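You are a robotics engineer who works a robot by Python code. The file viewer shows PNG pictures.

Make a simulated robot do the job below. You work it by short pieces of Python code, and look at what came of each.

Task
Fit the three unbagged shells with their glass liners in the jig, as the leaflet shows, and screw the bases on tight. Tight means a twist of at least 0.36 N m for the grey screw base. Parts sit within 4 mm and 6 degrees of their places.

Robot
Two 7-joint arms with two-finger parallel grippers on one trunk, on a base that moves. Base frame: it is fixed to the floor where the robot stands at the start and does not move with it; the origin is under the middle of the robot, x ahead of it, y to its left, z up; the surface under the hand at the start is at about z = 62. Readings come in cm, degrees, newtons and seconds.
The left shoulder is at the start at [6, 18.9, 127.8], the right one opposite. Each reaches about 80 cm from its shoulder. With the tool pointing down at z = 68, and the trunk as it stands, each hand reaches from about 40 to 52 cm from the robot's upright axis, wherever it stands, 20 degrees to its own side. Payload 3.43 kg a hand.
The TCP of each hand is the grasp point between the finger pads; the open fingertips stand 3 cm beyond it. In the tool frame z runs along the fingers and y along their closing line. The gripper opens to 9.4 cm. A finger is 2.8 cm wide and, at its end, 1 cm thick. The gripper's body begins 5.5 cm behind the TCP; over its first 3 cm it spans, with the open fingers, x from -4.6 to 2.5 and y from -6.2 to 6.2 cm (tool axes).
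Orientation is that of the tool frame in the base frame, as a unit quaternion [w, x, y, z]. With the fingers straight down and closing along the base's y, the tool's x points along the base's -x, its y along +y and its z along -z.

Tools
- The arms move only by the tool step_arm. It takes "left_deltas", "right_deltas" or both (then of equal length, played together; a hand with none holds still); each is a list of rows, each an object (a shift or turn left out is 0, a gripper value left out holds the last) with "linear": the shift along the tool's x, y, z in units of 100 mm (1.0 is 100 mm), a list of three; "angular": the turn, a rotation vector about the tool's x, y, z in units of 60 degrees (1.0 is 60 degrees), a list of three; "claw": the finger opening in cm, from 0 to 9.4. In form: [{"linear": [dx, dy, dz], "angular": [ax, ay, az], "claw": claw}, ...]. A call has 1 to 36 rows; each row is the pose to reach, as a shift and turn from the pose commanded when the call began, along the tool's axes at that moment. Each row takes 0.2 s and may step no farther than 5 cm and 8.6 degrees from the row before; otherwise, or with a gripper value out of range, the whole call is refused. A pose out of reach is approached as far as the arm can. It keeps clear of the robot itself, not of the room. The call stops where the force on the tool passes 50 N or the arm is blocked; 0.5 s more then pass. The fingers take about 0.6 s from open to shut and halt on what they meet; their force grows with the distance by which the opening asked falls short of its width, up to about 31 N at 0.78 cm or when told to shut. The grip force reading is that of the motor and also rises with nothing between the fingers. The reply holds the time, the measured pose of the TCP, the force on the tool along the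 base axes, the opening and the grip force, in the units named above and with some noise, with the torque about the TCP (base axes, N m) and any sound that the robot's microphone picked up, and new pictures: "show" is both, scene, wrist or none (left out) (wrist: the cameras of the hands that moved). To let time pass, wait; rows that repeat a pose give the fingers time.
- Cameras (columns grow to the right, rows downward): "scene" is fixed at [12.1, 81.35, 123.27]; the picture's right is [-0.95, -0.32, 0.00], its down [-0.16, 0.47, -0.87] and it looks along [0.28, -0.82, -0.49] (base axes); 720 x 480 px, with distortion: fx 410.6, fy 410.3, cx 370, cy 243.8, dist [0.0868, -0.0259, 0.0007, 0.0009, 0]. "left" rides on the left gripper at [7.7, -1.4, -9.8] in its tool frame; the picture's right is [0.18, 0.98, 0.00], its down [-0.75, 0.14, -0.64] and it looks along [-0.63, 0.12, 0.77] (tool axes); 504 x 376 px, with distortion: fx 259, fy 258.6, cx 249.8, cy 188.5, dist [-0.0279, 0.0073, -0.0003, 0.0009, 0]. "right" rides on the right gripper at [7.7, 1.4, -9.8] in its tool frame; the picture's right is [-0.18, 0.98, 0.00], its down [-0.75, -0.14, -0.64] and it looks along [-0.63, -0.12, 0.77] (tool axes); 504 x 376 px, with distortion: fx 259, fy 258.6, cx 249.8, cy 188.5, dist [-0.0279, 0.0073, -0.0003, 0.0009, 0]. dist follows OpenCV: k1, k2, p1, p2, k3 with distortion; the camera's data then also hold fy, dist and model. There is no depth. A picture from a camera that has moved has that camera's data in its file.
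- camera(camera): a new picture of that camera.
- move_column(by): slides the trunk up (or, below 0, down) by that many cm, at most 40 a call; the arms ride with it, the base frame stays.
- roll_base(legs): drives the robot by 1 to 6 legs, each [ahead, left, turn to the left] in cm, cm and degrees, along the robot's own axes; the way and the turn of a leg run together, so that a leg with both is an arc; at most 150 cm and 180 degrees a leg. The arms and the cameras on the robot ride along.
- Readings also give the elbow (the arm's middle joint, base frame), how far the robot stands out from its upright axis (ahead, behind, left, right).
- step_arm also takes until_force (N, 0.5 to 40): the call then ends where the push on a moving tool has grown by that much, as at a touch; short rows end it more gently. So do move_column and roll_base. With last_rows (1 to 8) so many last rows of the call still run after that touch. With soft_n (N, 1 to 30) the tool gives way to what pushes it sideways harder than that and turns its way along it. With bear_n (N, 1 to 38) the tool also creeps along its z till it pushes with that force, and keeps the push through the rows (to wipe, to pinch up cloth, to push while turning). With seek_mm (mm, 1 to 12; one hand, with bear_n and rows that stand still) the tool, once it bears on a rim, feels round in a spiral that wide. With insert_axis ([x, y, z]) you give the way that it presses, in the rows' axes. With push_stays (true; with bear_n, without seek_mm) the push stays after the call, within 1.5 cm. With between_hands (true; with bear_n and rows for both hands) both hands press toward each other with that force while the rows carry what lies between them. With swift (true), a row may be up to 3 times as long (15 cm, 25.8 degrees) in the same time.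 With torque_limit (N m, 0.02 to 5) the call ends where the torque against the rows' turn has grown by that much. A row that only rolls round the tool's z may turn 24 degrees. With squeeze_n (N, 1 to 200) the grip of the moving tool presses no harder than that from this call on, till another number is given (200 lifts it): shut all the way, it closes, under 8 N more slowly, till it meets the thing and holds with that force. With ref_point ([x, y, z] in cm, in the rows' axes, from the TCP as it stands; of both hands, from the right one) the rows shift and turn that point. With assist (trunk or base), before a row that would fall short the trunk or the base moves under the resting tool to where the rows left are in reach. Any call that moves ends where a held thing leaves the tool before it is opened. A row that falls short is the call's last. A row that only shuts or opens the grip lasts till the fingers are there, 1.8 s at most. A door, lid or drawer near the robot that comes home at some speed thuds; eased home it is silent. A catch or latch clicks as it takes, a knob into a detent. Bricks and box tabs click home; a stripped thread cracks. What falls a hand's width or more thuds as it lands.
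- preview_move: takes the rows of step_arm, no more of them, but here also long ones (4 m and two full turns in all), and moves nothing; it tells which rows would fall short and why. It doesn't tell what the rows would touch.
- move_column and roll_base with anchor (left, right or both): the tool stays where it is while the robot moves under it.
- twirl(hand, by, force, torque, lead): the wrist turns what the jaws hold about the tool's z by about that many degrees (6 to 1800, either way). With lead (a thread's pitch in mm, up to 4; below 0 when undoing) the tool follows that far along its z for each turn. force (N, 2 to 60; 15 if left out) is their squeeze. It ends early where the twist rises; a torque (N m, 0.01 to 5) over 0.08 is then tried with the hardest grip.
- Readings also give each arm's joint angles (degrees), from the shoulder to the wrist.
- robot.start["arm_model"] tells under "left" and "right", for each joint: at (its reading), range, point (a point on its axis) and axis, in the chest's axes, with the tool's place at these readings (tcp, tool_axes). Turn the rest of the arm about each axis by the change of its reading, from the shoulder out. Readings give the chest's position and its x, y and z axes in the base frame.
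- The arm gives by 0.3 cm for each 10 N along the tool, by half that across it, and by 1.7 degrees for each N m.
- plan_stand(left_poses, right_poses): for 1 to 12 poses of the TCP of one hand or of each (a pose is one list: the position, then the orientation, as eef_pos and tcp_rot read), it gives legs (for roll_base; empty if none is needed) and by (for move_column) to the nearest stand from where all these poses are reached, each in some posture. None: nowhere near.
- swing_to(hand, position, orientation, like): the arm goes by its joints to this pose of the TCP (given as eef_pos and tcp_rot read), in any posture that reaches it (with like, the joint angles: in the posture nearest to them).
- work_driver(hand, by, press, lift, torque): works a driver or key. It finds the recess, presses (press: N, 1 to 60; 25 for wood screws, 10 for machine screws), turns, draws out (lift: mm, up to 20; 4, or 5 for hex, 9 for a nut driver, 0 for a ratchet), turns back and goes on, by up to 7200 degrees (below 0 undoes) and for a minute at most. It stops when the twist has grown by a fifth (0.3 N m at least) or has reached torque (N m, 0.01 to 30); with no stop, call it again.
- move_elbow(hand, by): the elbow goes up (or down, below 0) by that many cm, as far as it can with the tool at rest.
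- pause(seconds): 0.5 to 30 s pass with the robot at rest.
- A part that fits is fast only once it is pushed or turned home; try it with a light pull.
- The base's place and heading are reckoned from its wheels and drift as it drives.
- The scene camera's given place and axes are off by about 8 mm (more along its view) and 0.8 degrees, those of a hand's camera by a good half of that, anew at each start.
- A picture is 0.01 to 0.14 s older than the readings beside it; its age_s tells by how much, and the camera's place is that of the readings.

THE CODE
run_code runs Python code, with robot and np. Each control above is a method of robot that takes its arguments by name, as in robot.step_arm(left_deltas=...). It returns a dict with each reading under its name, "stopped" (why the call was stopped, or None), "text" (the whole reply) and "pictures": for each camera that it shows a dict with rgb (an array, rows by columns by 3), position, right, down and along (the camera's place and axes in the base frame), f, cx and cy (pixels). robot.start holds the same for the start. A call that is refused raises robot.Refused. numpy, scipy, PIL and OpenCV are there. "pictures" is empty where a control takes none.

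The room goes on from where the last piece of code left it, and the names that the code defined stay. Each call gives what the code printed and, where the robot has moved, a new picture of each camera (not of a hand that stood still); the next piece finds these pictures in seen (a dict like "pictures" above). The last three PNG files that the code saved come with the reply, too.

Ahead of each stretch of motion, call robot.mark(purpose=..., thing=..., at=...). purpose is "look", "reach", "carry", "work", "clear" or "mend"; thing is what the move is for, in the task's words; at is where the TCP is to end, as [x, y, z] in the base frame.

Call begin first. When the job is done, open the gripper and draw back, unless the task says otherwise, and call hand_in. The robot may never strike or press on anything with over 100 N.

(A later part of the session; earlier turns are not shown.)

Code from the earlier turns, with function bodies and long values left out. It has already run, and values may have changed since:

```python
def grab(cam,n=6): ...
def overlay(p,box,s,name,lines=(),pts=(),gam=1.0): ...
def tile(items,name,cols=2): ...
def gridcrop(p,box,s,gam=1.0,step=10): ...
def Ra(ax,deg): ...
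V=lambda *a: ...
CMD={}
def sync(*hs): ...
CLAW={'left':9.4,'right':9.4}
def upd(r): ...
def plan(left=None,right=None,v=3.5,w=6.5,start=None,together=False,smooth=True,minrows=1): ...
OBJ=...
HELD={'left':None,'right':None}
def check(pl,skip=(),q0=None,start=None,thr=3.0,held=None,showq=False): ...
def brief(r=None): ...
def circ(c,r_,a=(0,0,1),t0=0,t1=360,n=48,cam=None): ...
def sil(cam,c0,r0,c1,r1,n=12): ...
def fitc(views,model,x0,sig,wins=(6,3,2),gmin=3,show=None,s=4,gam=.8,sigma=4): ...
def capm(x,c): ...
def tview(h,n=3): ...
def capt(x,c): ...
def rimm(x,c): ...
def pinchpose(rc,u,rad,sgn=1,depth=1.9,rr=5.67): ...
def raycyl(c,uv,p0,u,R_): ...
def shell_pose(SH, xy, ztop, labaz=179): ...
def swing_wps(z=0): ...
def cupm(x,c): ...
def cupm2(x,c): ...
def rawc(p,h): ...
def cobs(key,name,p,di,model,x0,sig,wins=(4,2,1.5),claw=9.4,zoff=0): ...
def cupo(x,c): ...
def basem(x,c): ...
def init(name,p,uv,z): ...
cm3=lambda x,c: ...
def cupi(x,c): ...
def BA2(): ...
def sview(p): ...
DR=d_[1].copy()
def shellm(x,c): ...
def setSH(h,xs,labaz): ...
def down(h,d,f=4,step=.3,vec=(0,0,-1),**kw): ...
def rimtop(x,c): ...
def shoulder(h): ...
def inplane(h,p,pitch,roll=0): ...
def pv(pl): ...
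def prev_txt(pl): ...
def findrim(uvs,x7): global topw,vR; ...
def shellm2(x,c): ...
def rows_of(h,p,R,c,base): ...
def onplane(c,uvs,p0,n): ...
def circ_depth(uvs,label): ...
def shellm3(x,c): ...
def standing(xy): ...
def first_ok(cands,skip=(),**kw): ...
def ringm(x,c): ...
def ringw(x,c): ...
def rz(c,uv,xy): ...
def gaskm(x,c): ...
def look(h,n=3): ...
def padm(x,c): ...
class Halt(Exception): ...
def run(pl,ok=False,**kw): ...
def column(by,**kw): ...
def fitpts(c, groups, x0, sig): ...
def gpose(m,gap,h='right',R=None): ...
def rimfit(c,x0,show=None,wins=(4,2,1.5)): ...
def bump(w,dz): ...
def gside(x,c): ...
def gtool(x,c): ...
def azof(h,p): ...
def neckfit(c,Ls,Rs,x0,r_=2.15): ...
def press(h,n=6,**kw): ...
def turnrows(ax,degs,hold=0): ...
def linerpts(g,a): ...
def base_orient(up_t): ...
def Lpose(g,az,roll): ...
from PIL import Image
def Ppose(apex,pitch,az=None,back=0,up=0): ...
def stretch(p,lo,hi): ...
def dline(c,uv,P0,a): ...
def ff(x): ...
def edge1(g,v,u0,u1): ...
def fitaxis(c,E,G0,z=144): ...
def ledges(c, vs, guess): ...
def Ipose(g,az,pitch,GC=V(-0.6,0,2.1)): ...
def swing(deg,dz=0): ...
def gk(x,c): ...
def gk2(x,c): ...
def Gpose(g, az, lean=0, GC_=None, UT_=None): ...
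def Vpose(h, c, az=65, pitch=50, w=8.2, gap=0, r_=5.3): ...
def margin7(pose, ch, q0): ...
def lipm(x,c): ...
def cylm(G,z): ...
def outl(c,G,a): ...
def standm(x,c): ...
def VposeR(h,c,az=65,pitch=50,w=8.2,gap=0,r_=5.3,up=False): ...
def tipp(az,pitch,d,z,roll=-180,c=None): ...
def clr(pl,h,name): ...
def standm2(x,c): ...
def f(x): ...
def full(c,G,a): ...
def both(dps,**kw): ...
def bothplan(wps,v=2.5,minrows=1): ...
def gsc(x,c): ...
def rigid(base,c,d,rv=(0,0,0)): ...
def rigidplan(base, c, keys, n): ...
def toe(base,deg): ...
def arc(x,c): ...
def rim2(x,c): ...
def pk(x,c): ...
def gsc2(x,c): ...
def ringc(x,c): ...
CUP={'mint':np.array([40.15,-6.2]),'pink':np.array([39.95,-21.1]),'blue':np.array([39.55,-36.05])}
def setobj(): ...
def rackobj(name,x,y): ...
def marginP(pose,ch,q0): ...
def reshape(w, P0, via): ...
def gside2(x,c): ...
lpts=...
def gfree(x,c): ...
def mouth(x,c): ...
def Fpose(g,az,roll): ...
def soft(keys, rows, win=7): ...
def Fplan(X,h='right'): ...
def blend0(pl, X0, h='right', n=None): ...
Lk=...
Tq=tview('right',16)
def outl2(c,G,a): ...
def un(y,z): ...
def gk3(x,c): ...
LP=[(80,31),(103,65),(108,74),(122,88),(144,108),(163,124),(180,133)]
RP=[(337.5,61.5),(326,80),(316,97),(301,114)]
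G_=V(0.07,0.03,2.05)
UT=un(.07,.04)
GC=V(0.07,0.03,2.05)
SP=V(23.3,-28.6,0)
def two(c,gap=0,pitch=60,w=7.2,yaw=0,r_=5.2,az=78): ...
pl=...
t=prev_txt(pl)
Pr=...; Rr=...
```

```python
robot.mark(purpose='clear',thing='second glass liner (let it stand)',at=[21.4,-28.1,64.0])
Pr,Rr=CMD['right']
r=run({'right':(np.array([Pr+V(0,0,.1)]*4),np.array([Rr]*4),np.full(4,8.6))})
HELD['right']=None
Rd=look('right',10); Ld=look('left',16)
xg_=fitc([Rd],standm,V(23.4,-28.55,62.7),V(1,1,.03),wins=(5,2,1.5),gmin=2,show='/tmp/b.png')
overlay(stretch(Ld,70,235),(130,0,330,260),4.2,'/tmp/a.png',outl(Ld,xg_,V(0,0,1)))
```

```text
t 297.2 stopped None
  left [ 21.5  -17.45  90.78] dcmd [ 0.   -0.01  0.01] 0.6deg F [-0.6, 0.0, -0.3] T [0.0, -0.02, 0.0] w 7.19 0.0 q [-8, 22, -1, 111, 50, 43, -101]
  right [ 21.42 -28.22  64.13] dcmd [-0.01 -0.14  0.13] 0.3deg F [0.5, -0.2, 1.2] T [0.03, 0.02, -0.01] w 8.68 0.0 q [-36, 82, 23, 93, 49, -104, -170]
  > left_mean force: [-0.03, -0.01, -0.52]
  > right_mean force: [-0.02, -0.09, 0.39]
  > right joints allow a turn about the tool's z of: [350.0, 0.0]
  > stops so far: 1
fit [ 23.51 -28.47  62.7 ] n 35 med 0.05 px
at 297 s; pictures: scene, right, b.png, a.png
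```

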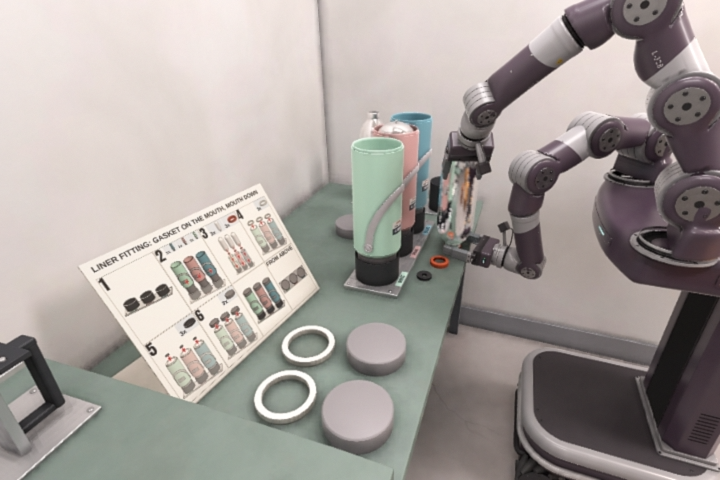

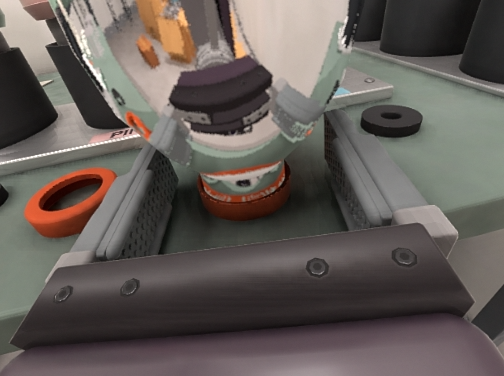

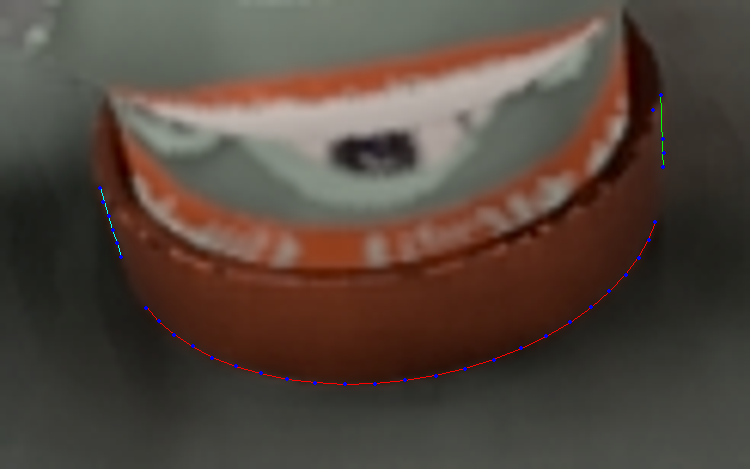

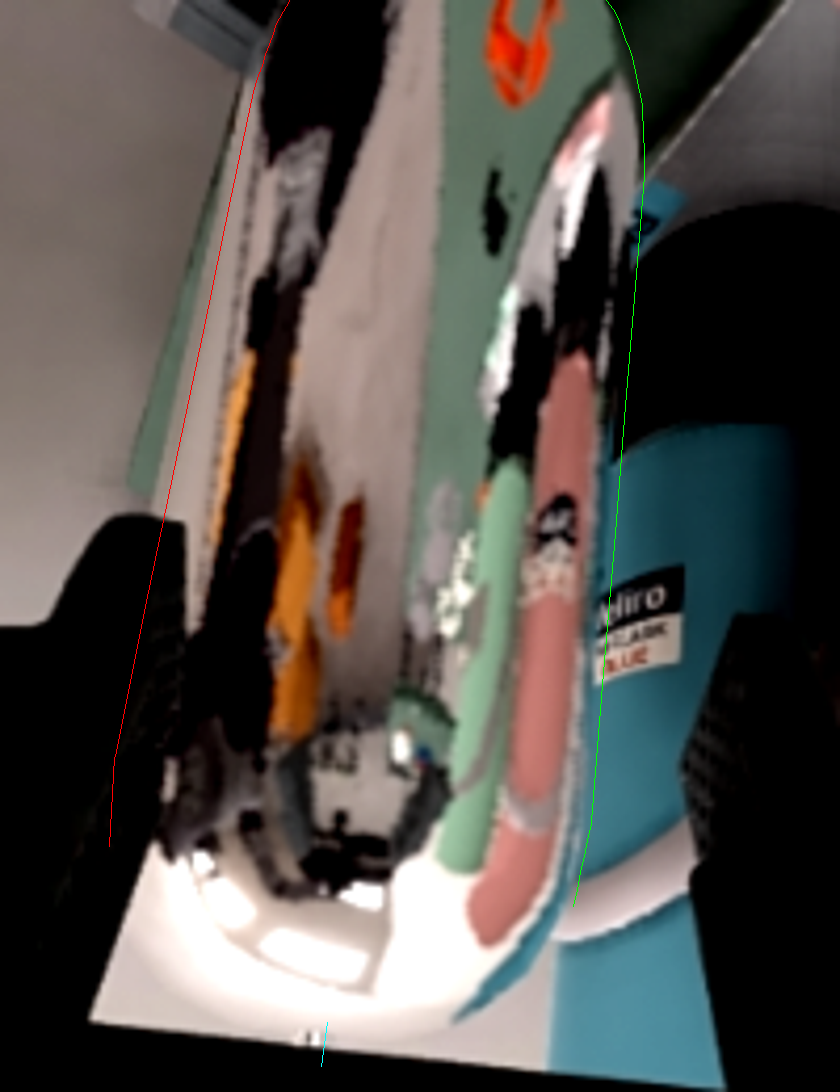

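```python
cV=V(23.3,-28.55,89.15)
def standobj(c): OBJ['stand']=[(c[0],c[1],5.15,69,89),(c[0],c[1],4.6,66.5,69),(c[0],c[1],4.5,89,91.3),(c[0],c[1],2,91,94),(c[0],c[1],2.6,62,65),(c[0],c[1],3.7,65,67)]
standobj(cV)
def roundplan(cV):
    T_=two(cV,1.0); mid=two(cV,3.2,55,7.6,az=70)
    for p1,p2,a2 in((11,36,-3),(14,40,-5),(16,44,0)):
        w=[tipp(-12,p1,3.0,64.4,c=cV),tipp(a2,p2,6.8,67.5,-170,c=cV),tipp(22,47,8.0,77,-165,c=cV),tipp(50,50,8.0,86,-175,c=cV),mid['right'],T_['right']]
        pl=plan(right=w,left=[T_['left']],v=3,w=6.5); t=prev_txt(pl); print(t[:150])
        if 'every row' in t: return pl
pl=roundplan(cV)
if pl:
    check(pl,skip=('table',),showq=30); cs=clr(pl,'right','stand'); print(cs,clr(pl,'right','table')[:5])
    if min(cs[3:-3])>1.3:
        robot.mark(purpose='reach',thing='second glass liner (between both hands, near its dome)',at=[22.2,-34.5,91.0])
        r=run(pl)
        Re=look('right',16); Le=look('left',16); G=V(cV[0],cV[1],62.7); a=V(0,0,1)
        overlay(Re,(80,0,400,260),3.4,'/tmp/a.png',full(Re,G,a),gam=.8); overlay(Le,(100,0,400,280),3.4,'/tmp/b.png',full(Le,G,a),gam=.8)
```

```text
every row is in reach
left 0 [ 22. -17.  91.] [  -9.   23.   -1.  110.   50.   43. -101.] 0.0 0.0
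right 0 [ 21. -28.  64.] [ -36.   80.   24.   95.   50. -103. -168.] 0.0 0.0
left 22 [ 22. -21.  91.] [-16.  28.  -4. 104.  39.  44. -89.] 0.0 0.0
right 22 [ 22. -36.  91.] [  12.   25.   -0.  104. -143.  -57. -111.] 0.0 0.0
rows 23 ikerr {'left': [0.0, 0.0], 'right': [0.0, 0.0]} near {('right', 'hand', 'stand'): (0.6, 0), ('right', 'hand', 'chest'): (1.4, 4), ('right', 'arm', 'chest'): (1.2, 4), ('left', 'hand', 'stand'): (1.0, 22)}
[0.6, 0.8, 1.2, 1.4, 1.9, 2.2, 2.0, 2.0, 2.0, 2.1, 2.4, 2.7, 2.9, 3.0, 3.0, 3.0, 3.0, 2.8, 2.5, 2.3, 2.2, 1.4, 1.0] [0.4, 0.8, 1.1, 1.4, 1.9]
t 302.1 stopped None
  left [ 22.01 -21.37  91.13] dcmd [ 0.04 -0.08  0.11] 0.8deg F [0.5, 0.2, -0.1] T [0.01, -0.02, 0.01] w 7.19 0.0 q [-15, 26, -2, 103, 38, 45, -88]
  right [ 21.99 -35.78  91.03] dcmd [0.02 0.03 0.01] 0.4deg F [0.2, -0.5, 0.4] T [0.05, -0.01, -0.03] w 7.3 0.0 q [10, 27, -5, 107, -144, -57, -111]
  > left joints allow a turn about the tool's z of: [80.0, -260.0]
  > right joints allow a turn about the tool's z of: [280.0, -60.0]
  > stops so far: 1
at 302 s; pictures: scene, right, left, a.png, b.png
```

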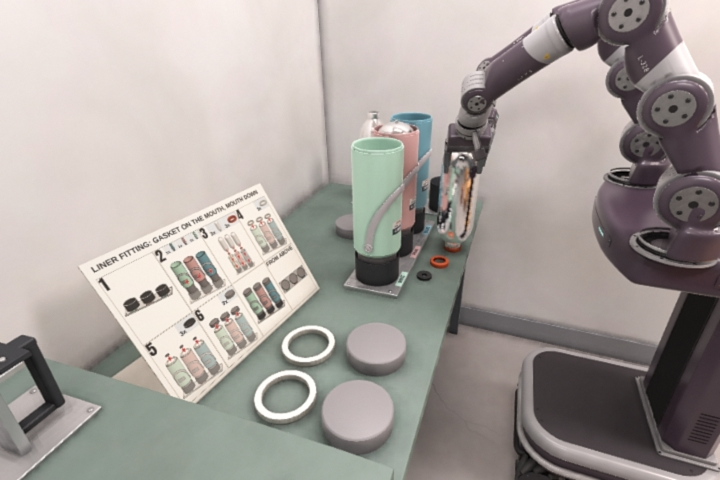

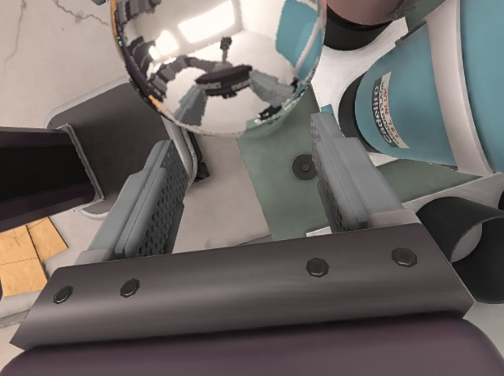

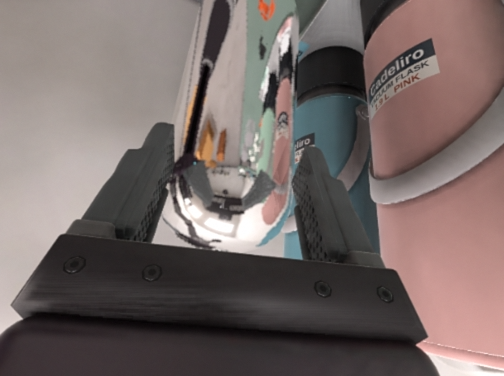

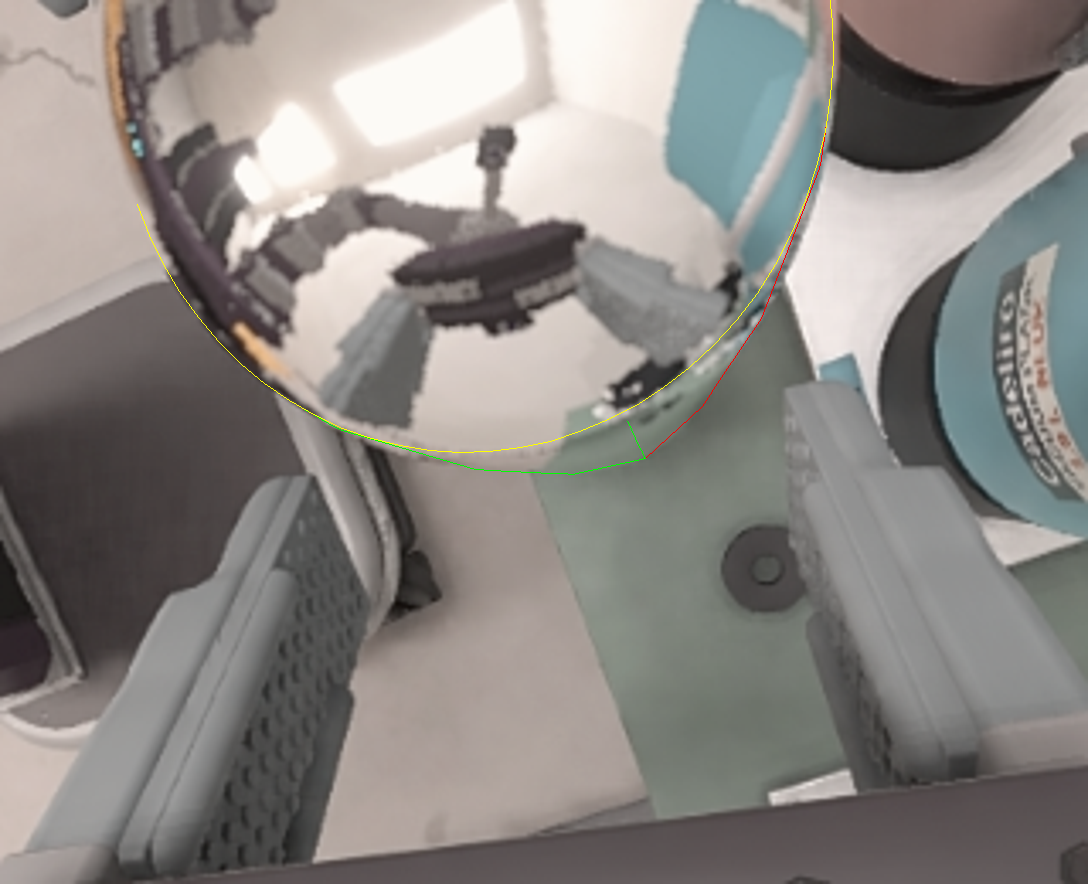

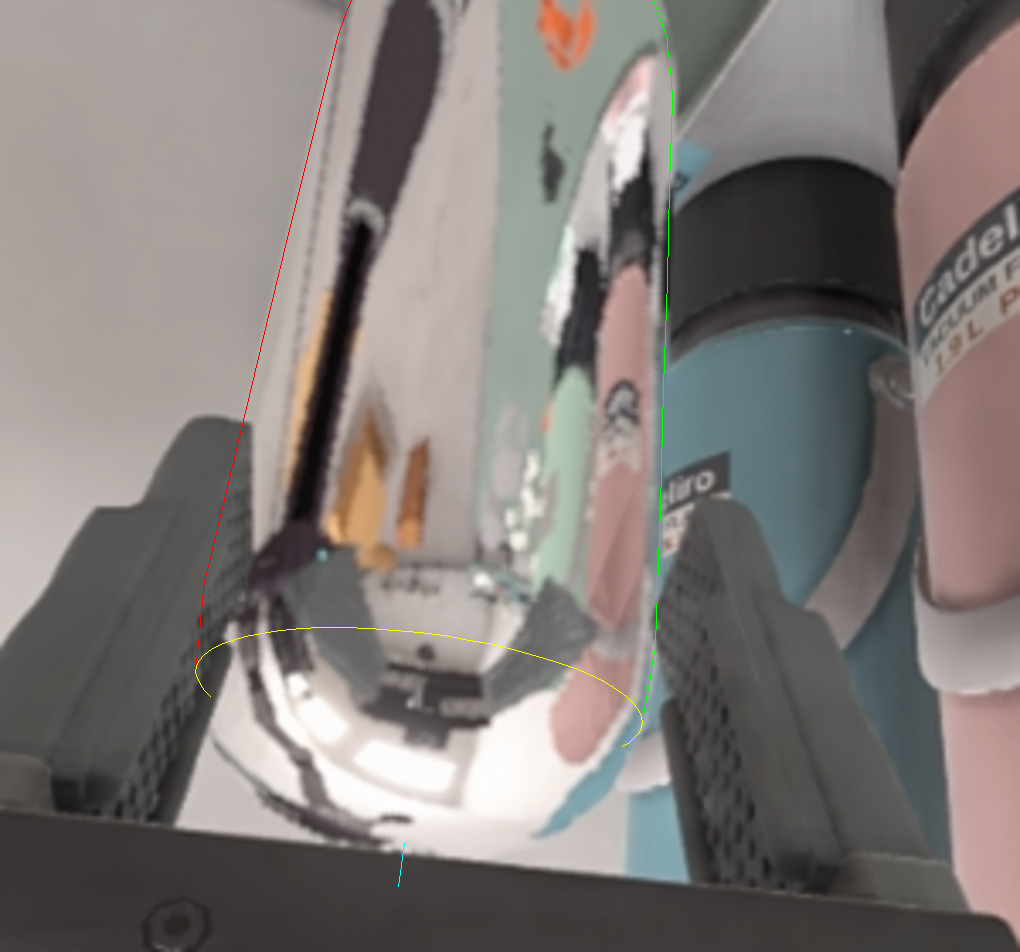

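```python
def squeeze_lift():
    B0={h:CMD[h] for h in CMD}
    r=run({h:(np.array([B0[h][0]+V(0,-s*d,0) for d in(.35,.7,.85)]),np.array([B0[h][1]]*3),np.full(3,7.2)) for h,s in(('left',1),('right',-1))})
    B0={h:CMD[h] for h in CMD}
    keys=[B0]*4+[toe(B0,.4),toe(B0,.8),toe(B0,.8)]; B1=keys[-1]
    keys+=[rigid(B1,cV,(0,0,z)) for z in(.08,.3,.55,.75,.8,.8,.8)]
    pl={h:(np.array([k[h][0] for k in keys]),np.array([k[h][1] for k in keys]),np.full(len(keys),CLAW[h])) for h in B0}
    return run(pl,between_hands=True,bear_n=24,ok=True)
r=squeeze_lift()
Rg=look('right',12); Lg=look('left',12); Sg=sview(grab('scene',12))
print(fitc([Sg],lambda x,c:(lambda G:sil(c,G-V(0,0,.4),2.57,G+V(0,0,.4),2.57,5)+[circ(G-V(0,0,.6),2.5,t0=-60,t1=60,n=16,cam=c)])(V(x[0],cV[1],x[1])),np.array([23.3,63.6]),np.array([1.,1.]),wins=(2.5,1.5)))
G=V(cV[0],cV[1],63.5)
overlay(Rg,(80,0,400,260),3.4,'/tmp/a.png',full(Rg,G,a),gam=.8); overlay(Lg,(100,0,400,280),3.4,'/tmp/b.png',full(Lg,G,a),gam=.8)
```

```text
t 303.9 stopped None
  left [ 22.02 -22.3   91.06] dcmd [ 0.01 -0.08 -0.07] 0.3deg F [0.1, -0.1, 0.4] T [-0.04, -0.01, -0.04] w 7.19 0.0 q [-16, 26, -2, 102, 38, 45, -86]
  right [ 21.89 -34.85  90.77] dcmd [-0.1   0.08 -0.26] 0.2deg F [0.4, -0.5, 0.7] T [0.02, 0.01, -0.04] w 7.3 0.0 q [9, 26, -5, 107, -143, -56, -110]
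  > left joints allow a turn about the tool's z of: [80.0, -260.0]
  > right joints allow a turn about the tool's z of: [280.0, -60.0]
  > stops so far: 1
t 307.0 stopped None
  left [ 22.   -22.52  91.72] dcmd [ 0.01 -0.16 -0.14] 1.3deg F [0.6, 23.7, -1.1] T [0.48, 0.11, 0.24] w 7.42 8.3 q [-18, 26, -2, 102, 35, 45, -82]
  right [ 22.02 -34.39  91.52] dcmd [ 0.16  0.4  -0.05] 1.5deg F [0.2, -24.0, -3.0] T [-0.58, -0.03, -0.29] w 7.48 9.5 q [8, 25, -5, 107, -145, -56, -106]
  > left_mean force: [-0.49, 23.92, -1.51]
  > right_mean force: [0.19, -23.73, -2.87]
  > left joints allow a turn about the tool's z of: [90.0, -250.0]
  > right joints allow a turn about the tool's z of: [280.0, -60.0]
  > stops so far: 1
fit [23.3  63.63] n 25 med 0.09 px
[23.3  63.63]
at 307 s; pictures: scene, right, left, a.png, b.png
```

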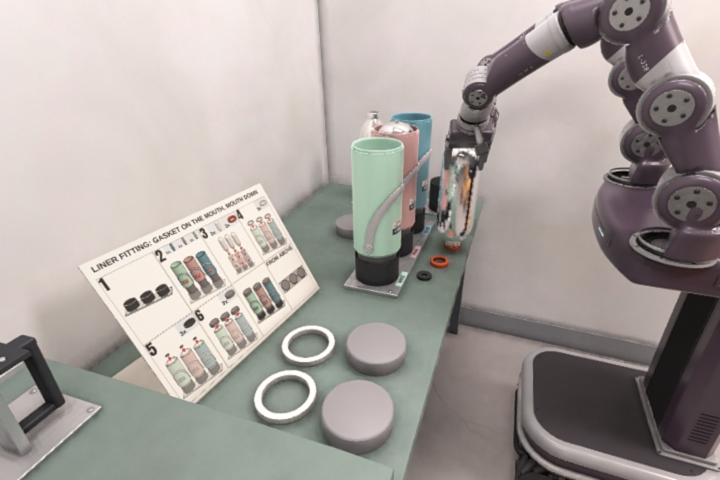

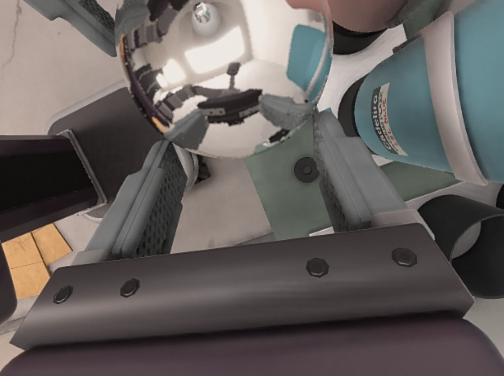

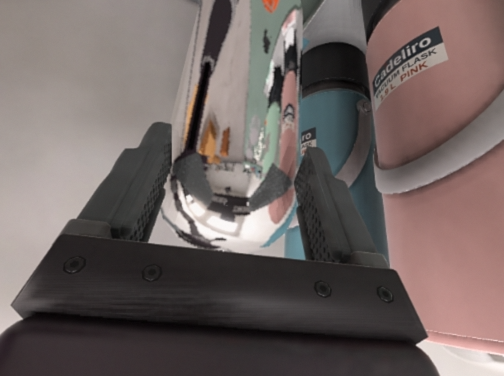

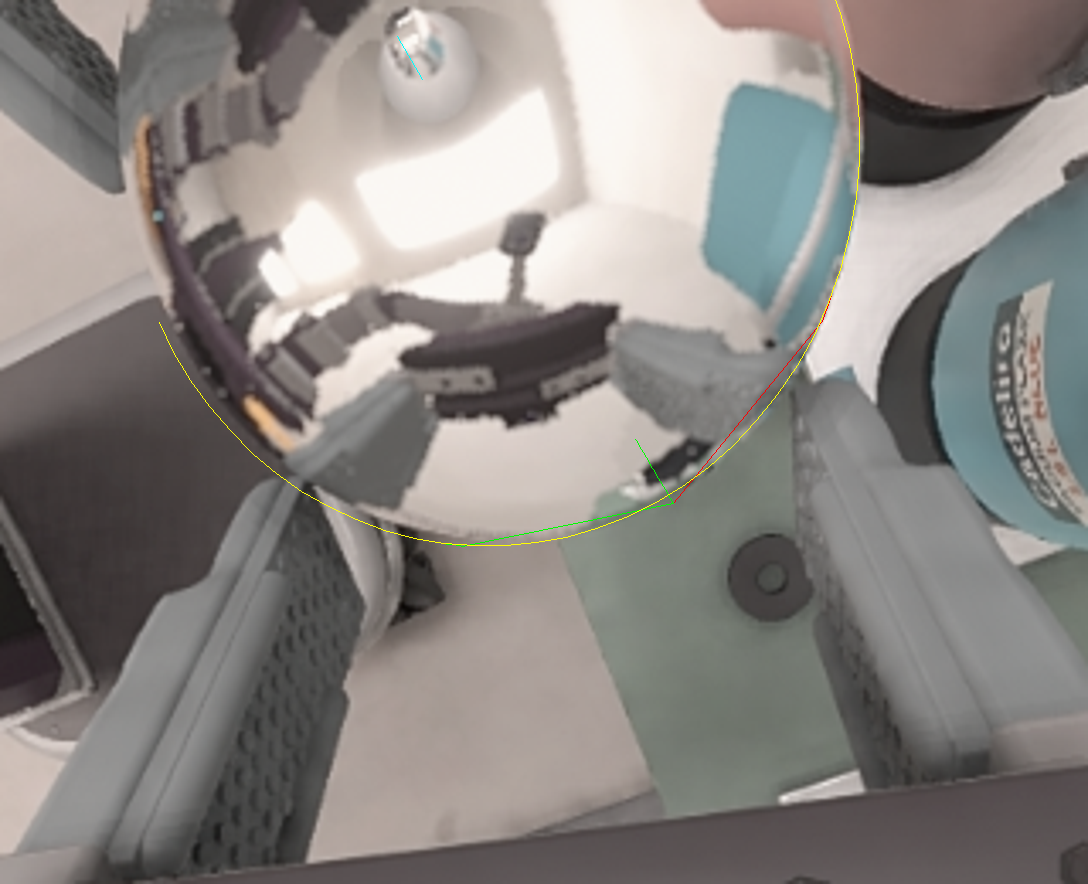

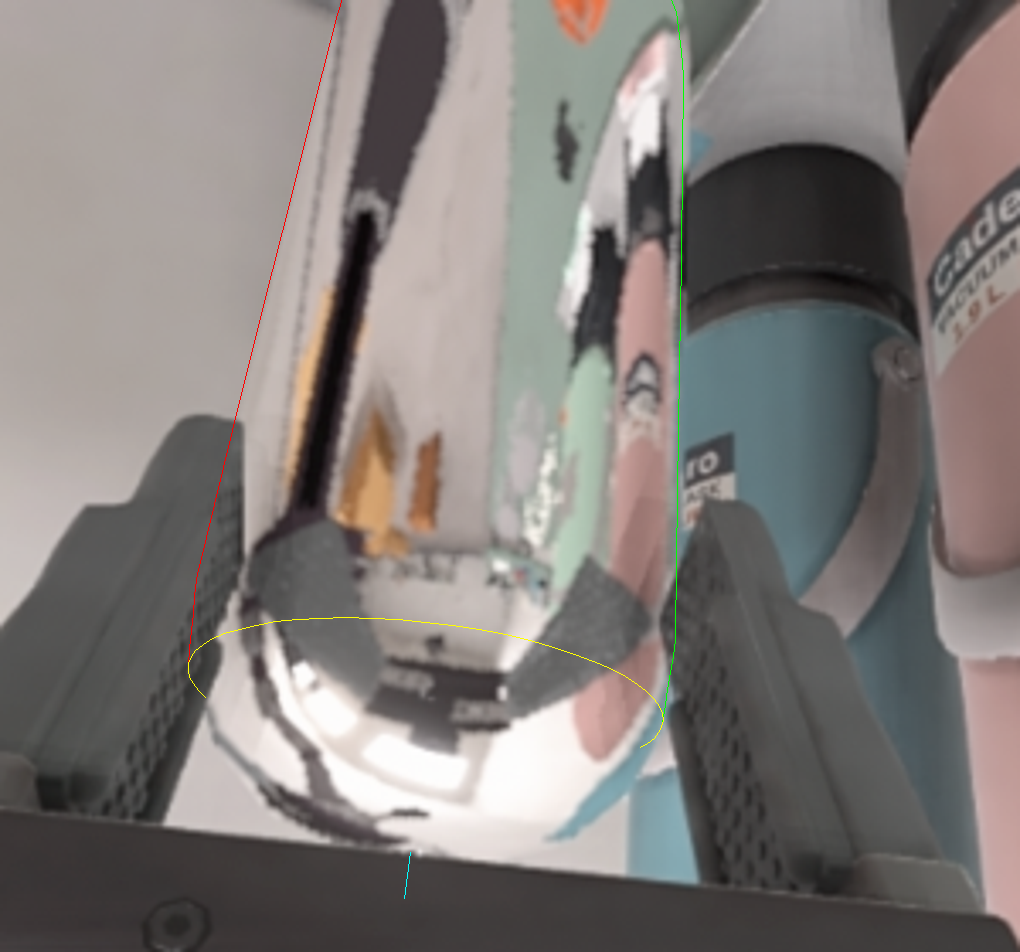

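```python
robot.mark(purpose='carry',thing='second glass liner into the blue shell',at=[38.2,-36.0,101.0])
r=column(37.8)
Rh=look('right',10); Lh=look('left',10); Sh=sview(grab('scene',12))
tile([gridcrop(Rg,(185,0,235,50),10,step=5),gridcrop(Rh,(185,0,235,50),10,step=5),gridcrop(Lg,(170,215,270,258),5),gridcrop(Lh,(170,215,270,258),5)],'/tmp/a.png',2)
def gscy(y): return lambda x,c:(lambda G:sil(c,G-V(0,0,.4),2.57,G+V(0,0,.4),2.57,5)+[circ(G-V(0,0,.6),2.5,t0=-60,t1=60,n=16,cam=c)])(V(x[0],y,x[1]))
print(fitc([Sh],gscy(cV[1]),np.array([23.5,101.3]),np.array([1.,1.]),wins=(4,2.5,1.5)))
def rimx(c,k,z=98.3): return fitc([c],lambda x,c:[circ(V(x[0],x[1],z),5.47,n=60)],CUP[k].copy(),np.array([1.,1.]),wins=(4,2,1.5))
rimx(Rh,'blue'); rimx(Lh,'blue')
```

```text
t 312.1 stopped None
  left [ 22.04 -22.59 129.59] dcmd [0. 0. 0.] 0.0deg F [-0.1, 23.9, -2.3] T [0.5, -0.01, 0.35] w 7.43 9.0 q [-18, 26, -4, 103, 35, 44, -82]
  right [ 21.95 -34.52 129.39] dcmd [0. 0. 0.] 0.0deg F [0.4, -23.7, -2.3] T [-0.5, 0.04, -0.39] w 7.47 10.1 q [8, 25, -6, 108, -144, -55, -107]
  > stops so far: 1
fit [ 23.65 101.15] n 26 med 0.10 px
[ 23.65 101.15]
fit [ 39.32 -35.98] n 37 med 0.15 px
fit [ 39.32 -35.93] n 60 med 0.48 px
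at 312 s; pictures: scene, right, left, a.png
```

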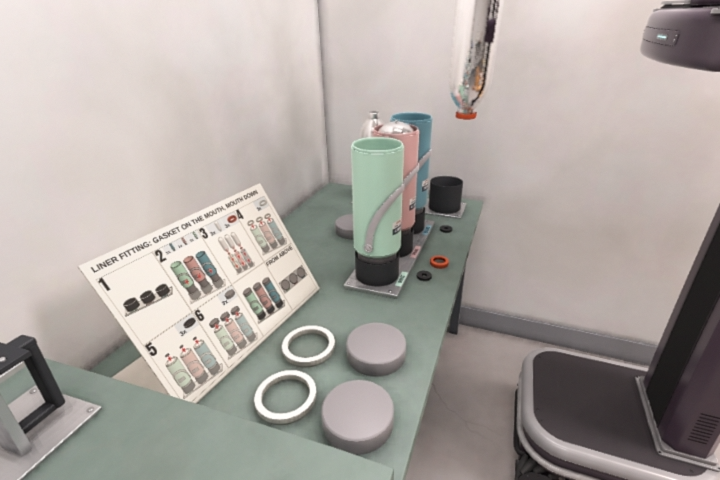

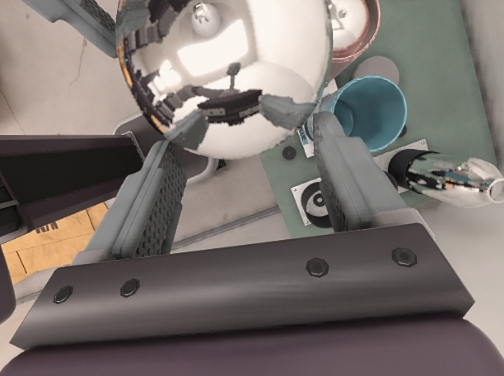

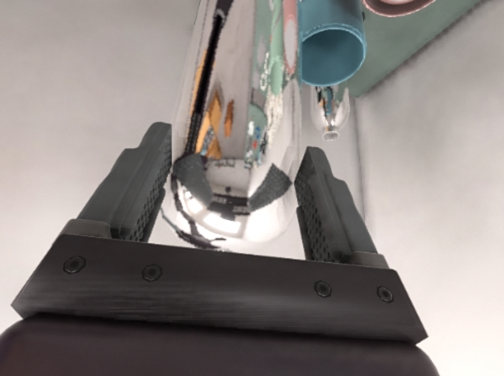

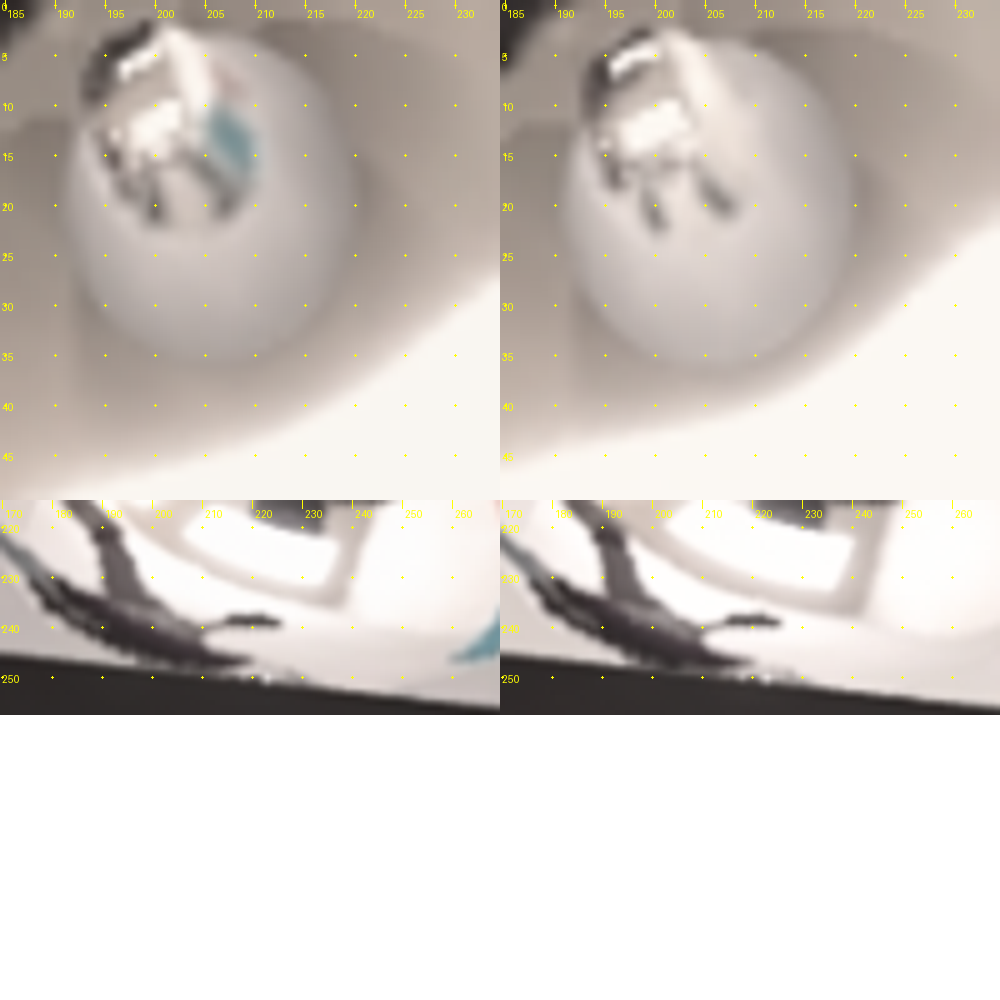

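```python
import inspect
brief()
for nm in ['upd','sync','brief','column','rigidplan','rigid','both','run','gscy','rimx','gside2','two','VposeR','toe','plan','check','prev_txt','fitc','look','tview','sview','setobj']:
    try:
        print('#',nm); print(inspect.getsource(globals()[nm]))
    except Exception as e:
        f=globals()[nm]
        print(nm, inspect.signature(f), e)
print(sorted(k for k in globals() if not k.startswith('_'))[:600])
```

```text
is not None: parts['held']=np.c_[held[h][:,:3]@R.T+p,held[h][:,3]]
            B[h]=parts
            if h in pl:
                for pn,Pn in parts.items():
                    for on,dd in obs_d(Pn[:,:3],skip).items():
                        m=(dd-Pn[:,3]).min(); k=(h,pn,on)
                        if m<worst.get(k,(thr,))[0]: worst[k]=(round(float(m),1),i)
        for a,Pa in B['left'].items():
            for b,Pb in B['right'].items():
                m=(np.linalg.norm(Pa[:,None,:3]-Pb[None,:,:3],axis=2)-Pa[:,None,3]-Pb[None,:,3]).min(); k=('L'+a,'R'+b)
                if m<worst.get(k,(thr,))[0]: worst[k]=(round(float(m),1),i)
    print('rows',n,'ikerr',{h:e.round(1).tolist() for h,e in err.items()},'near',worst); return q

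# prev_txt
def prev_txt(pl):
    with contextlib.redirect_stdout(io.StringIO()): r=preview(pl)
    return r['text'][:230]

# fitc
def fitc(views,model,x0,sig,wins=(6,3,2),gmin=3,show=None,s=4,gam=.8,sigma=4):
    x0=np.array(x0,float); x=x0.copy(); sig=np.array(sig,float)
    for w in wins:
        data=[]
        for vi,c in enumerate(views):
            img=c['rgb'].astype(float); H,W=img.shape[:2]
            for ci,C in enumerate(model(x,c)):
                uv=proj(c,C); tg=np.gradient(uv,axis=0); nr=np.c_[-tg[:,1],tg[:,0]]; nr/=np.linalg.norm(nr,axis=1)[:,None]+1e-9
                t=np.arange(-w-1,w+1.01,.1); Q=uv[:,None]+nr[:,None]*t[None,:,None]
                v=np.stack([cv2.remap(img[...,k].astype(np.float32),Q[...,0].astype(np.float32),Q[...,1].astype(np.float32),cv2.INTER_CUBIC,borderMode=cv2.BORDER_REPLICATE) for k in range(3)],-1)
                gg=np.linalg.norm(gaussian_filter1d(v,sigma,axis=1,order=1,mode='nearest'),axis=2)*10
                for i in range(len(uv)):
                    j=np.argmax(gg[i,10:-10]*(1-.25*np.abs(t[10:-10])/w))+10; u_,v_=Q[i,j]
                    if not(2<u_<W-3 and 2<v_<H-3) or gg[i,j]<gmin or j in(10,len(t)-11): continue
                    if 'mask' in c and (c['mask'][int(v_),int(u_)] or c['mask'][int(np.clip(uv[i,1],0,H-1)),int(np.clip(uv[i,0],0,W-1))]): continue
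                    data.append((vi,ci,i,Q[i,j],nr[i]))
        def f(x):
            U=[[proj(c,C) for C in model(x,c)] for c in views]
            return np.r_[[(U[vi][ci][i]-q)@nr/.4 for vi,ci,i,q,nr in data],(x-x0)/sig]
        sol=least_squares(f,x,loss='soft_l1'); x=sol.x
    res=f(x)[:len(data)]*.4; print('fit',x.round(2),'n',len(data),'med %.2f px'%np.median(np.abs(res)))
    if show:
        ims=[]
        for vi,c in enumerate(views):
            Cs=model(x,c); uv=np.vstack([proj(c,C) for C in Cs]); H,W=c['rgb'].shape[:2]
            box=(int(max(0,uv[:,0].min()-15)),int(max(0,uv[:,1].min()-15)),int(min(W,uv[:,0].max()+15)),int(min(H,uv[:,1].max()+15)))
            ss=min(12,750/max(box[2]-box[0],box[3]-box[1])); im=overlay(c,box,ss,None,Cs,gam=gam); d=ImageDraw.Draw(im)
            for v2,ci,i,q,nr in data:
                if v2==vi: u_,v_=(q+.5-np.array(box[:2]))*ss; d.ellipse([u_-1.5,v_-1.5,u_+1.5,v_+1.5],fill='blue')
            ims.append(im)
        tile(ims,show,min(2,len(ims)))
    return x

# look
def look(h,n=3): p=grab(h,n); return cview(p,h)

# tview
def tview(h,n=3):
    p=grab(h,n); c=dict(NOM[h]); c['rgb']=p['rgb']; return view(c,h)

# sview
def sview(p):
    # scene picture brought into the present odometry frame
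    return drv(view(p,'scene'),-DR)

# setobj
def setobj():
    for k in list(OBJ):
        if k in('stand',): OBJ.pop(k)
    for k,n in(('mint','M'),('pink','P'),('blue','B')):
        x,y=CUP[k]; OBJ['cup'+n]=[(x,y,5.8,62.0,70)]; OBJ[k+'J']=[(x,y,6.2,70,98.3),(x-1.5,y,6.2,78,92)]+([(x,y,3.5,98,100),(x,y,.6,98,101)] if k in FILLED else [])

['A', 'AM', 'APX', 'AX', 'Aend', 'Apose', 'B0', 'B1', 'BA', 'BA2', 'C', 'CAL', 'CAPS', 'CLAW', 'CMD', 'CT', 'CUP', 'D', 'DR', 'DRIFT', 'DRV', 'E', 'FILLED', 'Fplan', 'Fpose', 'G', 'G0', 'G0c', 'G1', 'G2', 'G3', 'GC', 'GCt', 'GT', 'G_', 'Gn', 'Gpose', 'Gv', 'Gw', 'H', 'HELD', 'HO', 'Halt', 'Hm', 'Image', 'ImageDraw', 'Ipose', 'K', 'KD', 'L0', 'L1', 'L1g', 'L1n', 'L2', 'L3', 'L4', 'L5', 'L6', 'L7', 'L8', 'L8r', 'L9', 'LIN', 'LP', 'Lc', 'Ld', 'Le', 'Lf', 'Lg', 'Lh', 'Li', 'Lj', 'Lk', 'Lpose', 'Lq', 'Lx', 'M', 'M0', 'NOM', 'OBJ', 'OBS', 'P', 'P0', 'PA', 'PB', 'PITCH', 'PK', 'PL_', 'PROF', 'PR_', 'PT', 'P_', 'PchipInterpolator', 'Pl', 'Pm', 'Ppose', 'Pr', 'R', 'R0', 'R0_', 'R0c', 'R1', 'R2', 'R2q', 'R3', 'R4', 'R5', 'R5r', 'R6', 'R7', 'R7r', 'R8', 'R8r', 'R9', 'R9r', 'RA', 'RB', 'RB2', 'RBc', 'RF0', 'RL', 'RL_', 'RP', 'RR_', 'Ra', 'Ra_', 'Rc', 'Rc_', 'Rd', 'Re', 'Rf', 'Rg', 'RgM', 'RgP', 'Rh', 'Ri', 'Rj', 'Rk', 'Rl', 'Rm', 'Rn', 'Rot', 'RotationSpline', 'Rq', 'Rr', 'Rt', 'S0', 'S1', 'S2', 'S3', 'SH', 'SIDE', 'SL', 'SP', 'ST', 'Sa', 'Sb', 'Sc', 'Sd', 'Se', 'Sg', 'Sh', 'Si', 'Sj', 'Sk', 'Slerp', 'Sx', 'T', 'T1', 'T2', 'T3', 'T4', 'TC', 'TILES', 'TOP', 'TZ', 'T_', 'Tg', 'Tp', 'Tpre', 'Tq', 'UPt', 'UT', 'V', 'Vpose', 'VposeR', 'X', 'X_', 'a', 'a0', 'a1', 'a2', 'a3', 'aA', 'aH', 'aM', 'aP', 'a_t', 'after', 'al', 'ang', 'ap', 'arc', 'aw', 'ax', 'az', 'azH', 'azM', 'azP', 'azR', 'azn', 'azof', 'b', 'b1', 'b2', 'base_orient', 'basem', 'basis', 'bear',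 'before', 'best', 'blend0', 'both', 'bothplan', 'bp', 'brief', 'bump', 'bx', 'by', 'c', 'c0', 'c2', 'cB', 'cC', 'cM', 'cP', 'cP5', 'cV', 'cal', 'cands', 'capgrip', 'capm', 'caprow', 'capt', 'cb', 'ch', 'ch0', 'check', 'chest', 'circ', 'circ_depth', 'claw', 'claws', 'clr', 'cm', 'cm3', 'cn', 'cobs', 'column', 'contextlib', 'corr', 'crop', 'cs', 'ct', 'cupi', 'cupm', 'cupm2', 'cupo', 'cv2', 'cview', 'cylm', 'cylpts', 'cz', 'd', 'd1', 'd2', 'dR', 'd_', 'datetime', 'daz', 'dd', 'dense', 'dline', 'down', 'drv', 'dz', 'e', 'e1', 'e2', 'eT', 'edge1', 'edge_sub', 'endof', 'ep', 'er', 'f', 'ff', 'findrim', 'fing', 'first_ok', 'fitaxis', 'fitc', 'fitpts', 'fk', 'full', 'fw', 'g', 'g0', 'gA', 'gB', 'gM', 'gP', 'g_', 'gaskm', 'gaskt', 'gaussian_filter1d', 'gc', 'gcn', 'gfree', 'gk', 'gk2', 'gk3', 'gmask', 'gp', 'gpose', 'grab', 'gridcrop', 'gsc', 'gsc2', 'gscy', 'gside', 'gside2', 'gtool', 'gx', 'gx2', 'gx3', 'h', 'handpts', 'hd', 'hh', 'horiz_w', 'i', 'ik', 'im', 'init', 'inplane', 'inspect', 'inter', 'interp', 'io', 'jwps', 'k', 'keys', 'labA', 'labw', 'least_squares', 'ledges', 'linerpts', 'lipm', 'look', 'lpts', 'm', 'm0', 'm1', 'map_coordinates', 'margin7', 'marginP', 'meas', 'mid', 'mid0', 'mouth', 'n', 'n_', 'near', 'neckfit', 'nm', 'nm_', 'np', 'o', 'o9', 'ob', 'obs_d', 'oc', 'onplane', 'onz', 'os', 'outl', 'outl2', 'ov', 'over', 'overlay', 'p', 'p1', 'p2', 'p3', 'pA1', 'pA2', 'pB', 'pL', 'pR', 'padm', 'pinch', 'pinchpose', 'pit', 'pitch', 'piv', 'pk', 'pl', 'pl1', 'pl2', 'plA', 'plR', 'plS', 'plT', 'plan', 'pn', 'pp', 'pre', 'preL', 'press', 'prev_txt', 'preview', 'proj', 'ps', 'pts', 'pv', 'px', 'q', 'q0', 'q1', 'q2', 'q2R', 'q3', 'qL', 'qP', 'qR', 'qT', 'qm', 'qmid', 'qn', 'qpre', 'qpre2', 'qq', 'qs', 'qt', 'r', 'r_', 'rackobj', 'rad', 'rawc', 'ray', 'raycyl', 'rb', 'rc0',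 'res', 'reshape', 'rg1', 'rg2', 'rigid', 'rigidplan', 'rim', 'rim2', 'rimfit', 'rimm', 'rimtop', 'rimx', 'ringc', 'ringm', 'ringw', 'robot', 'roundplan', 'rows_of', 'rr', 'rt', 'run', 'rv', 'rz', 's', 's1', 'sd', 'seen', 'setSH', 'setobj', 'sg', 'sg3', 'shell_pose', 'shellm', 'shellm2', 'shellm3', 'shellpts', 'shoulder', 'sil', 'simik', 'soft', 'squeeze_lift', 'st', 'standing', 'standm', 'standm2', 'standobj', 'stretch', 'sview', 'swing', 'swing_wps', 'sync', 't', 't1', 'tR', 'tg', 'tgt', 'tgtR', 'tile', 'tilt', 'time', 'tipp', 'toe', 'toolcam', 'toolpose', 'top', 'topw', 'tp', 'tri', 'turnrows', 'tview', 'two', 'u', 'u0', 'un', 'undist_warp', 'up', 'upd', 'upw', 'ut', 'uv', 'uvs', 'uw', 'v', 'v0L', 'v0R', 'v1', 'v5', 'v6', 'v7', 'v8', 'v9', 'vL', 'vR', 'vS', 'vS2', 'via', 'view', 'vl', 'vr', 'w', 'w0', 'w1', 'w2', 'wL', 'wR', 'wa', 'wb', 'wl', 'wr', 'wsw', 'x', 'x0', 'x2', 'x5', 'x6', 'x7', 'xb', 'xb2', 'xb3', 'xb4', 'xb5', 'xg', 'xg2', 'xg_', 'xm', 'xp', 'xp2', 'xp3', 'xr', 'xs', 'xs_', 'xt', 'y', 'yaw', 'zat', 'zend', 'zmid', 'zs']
at 312 s; pictures: none, as the robot has not moved
```

```python
brief()
```

```text
t 312.1 stopped None
  left [ 22.04 -22.59 129.59] dcmd [0. 0. 0.] 0.0deg F [-0.1, 23.9, -2.3] T [0.5, -0.01, 0.35] w 7.43 9.0 q [-18, 26, -4, 103, 35, 44, -82]
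  right [ 21.95 -34.52 129.39] dcmd [0. 0. 0.] 0.0deg F [0.4, -23.7, -2.3] T [-0.5, 0.04, -0.39] w 7.47 10.1 q [8, 25, -6, 108, -144, -55, -107]
  > stops so far: 1
at 312 s; pictures: none, as the robot has not moved
```

```python
robot.mark(purpose='carry',thing='second glass liner into the blue shell',at=[38.0,-42.0,100.9])
r=upd(robot.roll_base(legs=[[16.0,-7.4,0]],until_force=25)); sync(); brief(); print(r['text'][-600:])
```

```text
t 316.2 stopped None
  left [ 38.21 -30.26 129.64] dcmd [0. 0. 0.] 0.0deg F [-1.4, 22.4, -2.6] T [0.52, 0.04, 0.3] w 7.43 9.0 q [-18, 26, -4, 103, 35, 44, -82]
  right [ 38.22 -42.1  129.35] dcmd [0. 0. 0.] 0.0deg F [0.6, -21.9, -1.7] T [-0.52, 0.01, -0.42] w 7.48 9.9 q [8, 25, -6, 108, -144, -56, -107]
  > stops so far: 1
_elbow: [12.87, -13.04, 160.66]
right_eef_pos: [38.22, -42.1, 129.35]
right_tcp_rot: [-0.152, 0.759, 0.602, 0.197]
right_wrist_force: [0.6, -21.9, -1.7]
right_torque: [-0.52, 0.01, -0.42]
right_width: 7.48
right_grasp_force: 9.9
right_joint angles: [8.0, 25.4, -6.2, 108.0, -144.4, -55.5, -106.6]
right_elbow: [12.22, -48.16, 161.33]
trunk travel left (down, up): [-90.1, 8.9]
robot x, y, heading: [-9.06, -26.89, -0.8]
stands out: [52.6, 24.9, 27.1, 30.3]
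chest position: [-8.49, -26.83, 132.85]
chest axes: [[0.9999, -0.0097, -0.0023], [0.0097, 1.0, 0.0003], [0.0023, -0.0003, 1.0]]
stops so far: 1
at 316 s; pictures: scene, right, left
```

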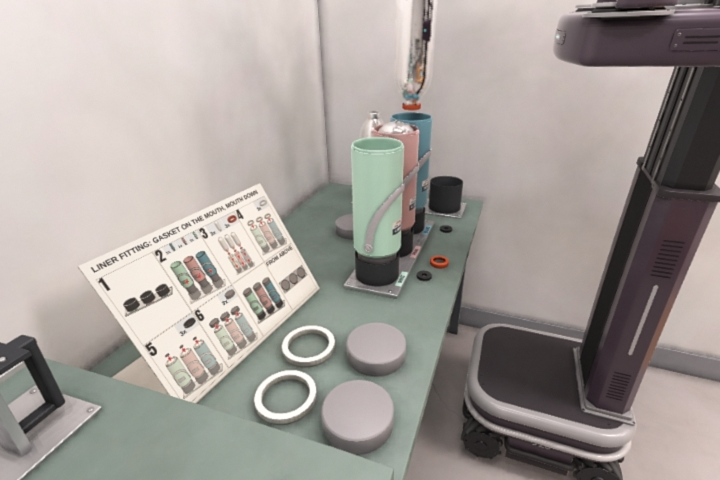

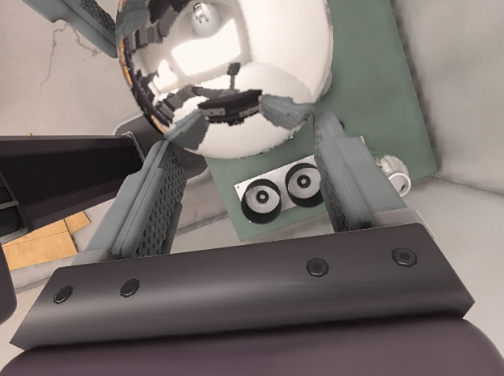

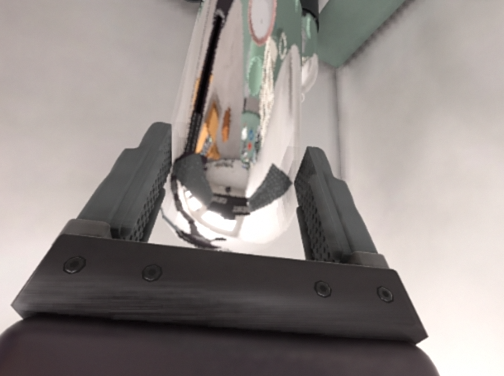

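```python
print(DR)
p=grab('scene',4); c=sview(p)
xr=rimx(c,'blue'); xm=rimx(c,'mint')
xg=fitc([c],gscy(-36.1),np.array([39.5,101.2]),np.array([2.,2.]),wins=(4,2,1.5),show='a.png')
gridcrop(c['rgb'],(380,70,450,140),10,'b.png') if False else None
im=Image.fromarray(c['rgb']).crop((370,60,460,150)).resize((900,900),Image.BICUBIC); im.save('b.png')
vL=look('left'); vR=look('right')
print(vL['position'],vR['position'])
```

```text
[-0.03  0.5  -0.04]
fit [ 39.59 -36.56] n 60 med 0.07 px
fit [39.92 -6.71] n 60 med 0.32 px
fit [ 39.56 101.13] n 26 med 0.03 px
[ 34.6  -18.95 134.35] [ 40.13 -40.62 141.18]
at 316 s; pictures: a.png, b.png
```

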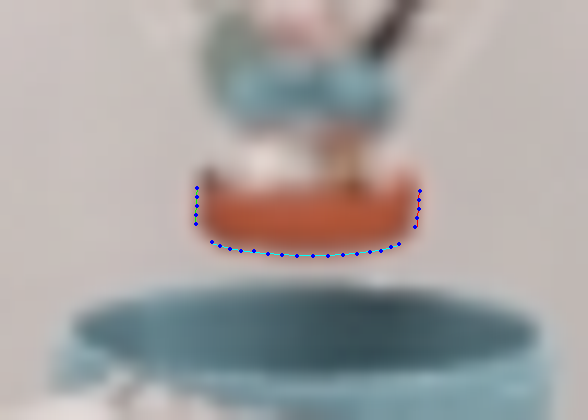

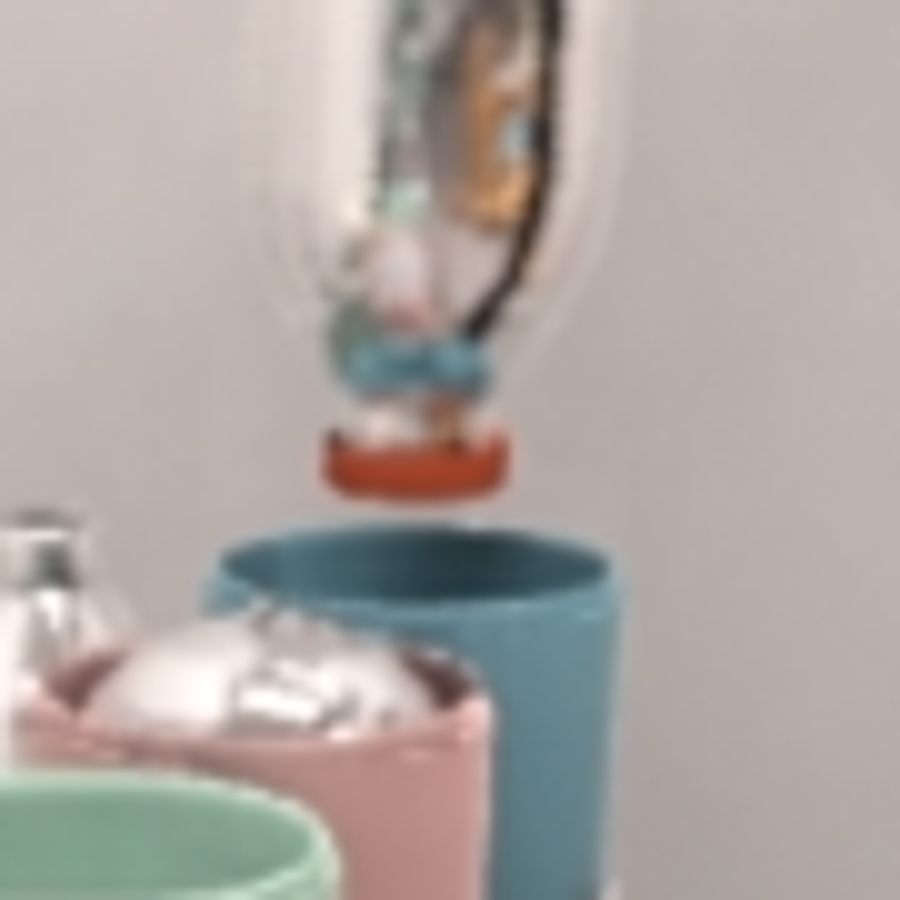

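```python
for h,v in(('left',vL),('right',vR)):
    Cs=[circ(V(*CUP[k],98.3),5.8,n=60) for k in CUP]+[circ(V(39.57,-36.18,z),5.15,n=60) for z in(110,118,126.7)]+[circ(V(39.57,-36.18,131.7),1.8,n=30)]
    overlay(v,(0,0,504,376),2,'a.png' if h=='left' else 'b.png',Cs)
```

```text
at 316 s; pictures: a.png, b.png
```

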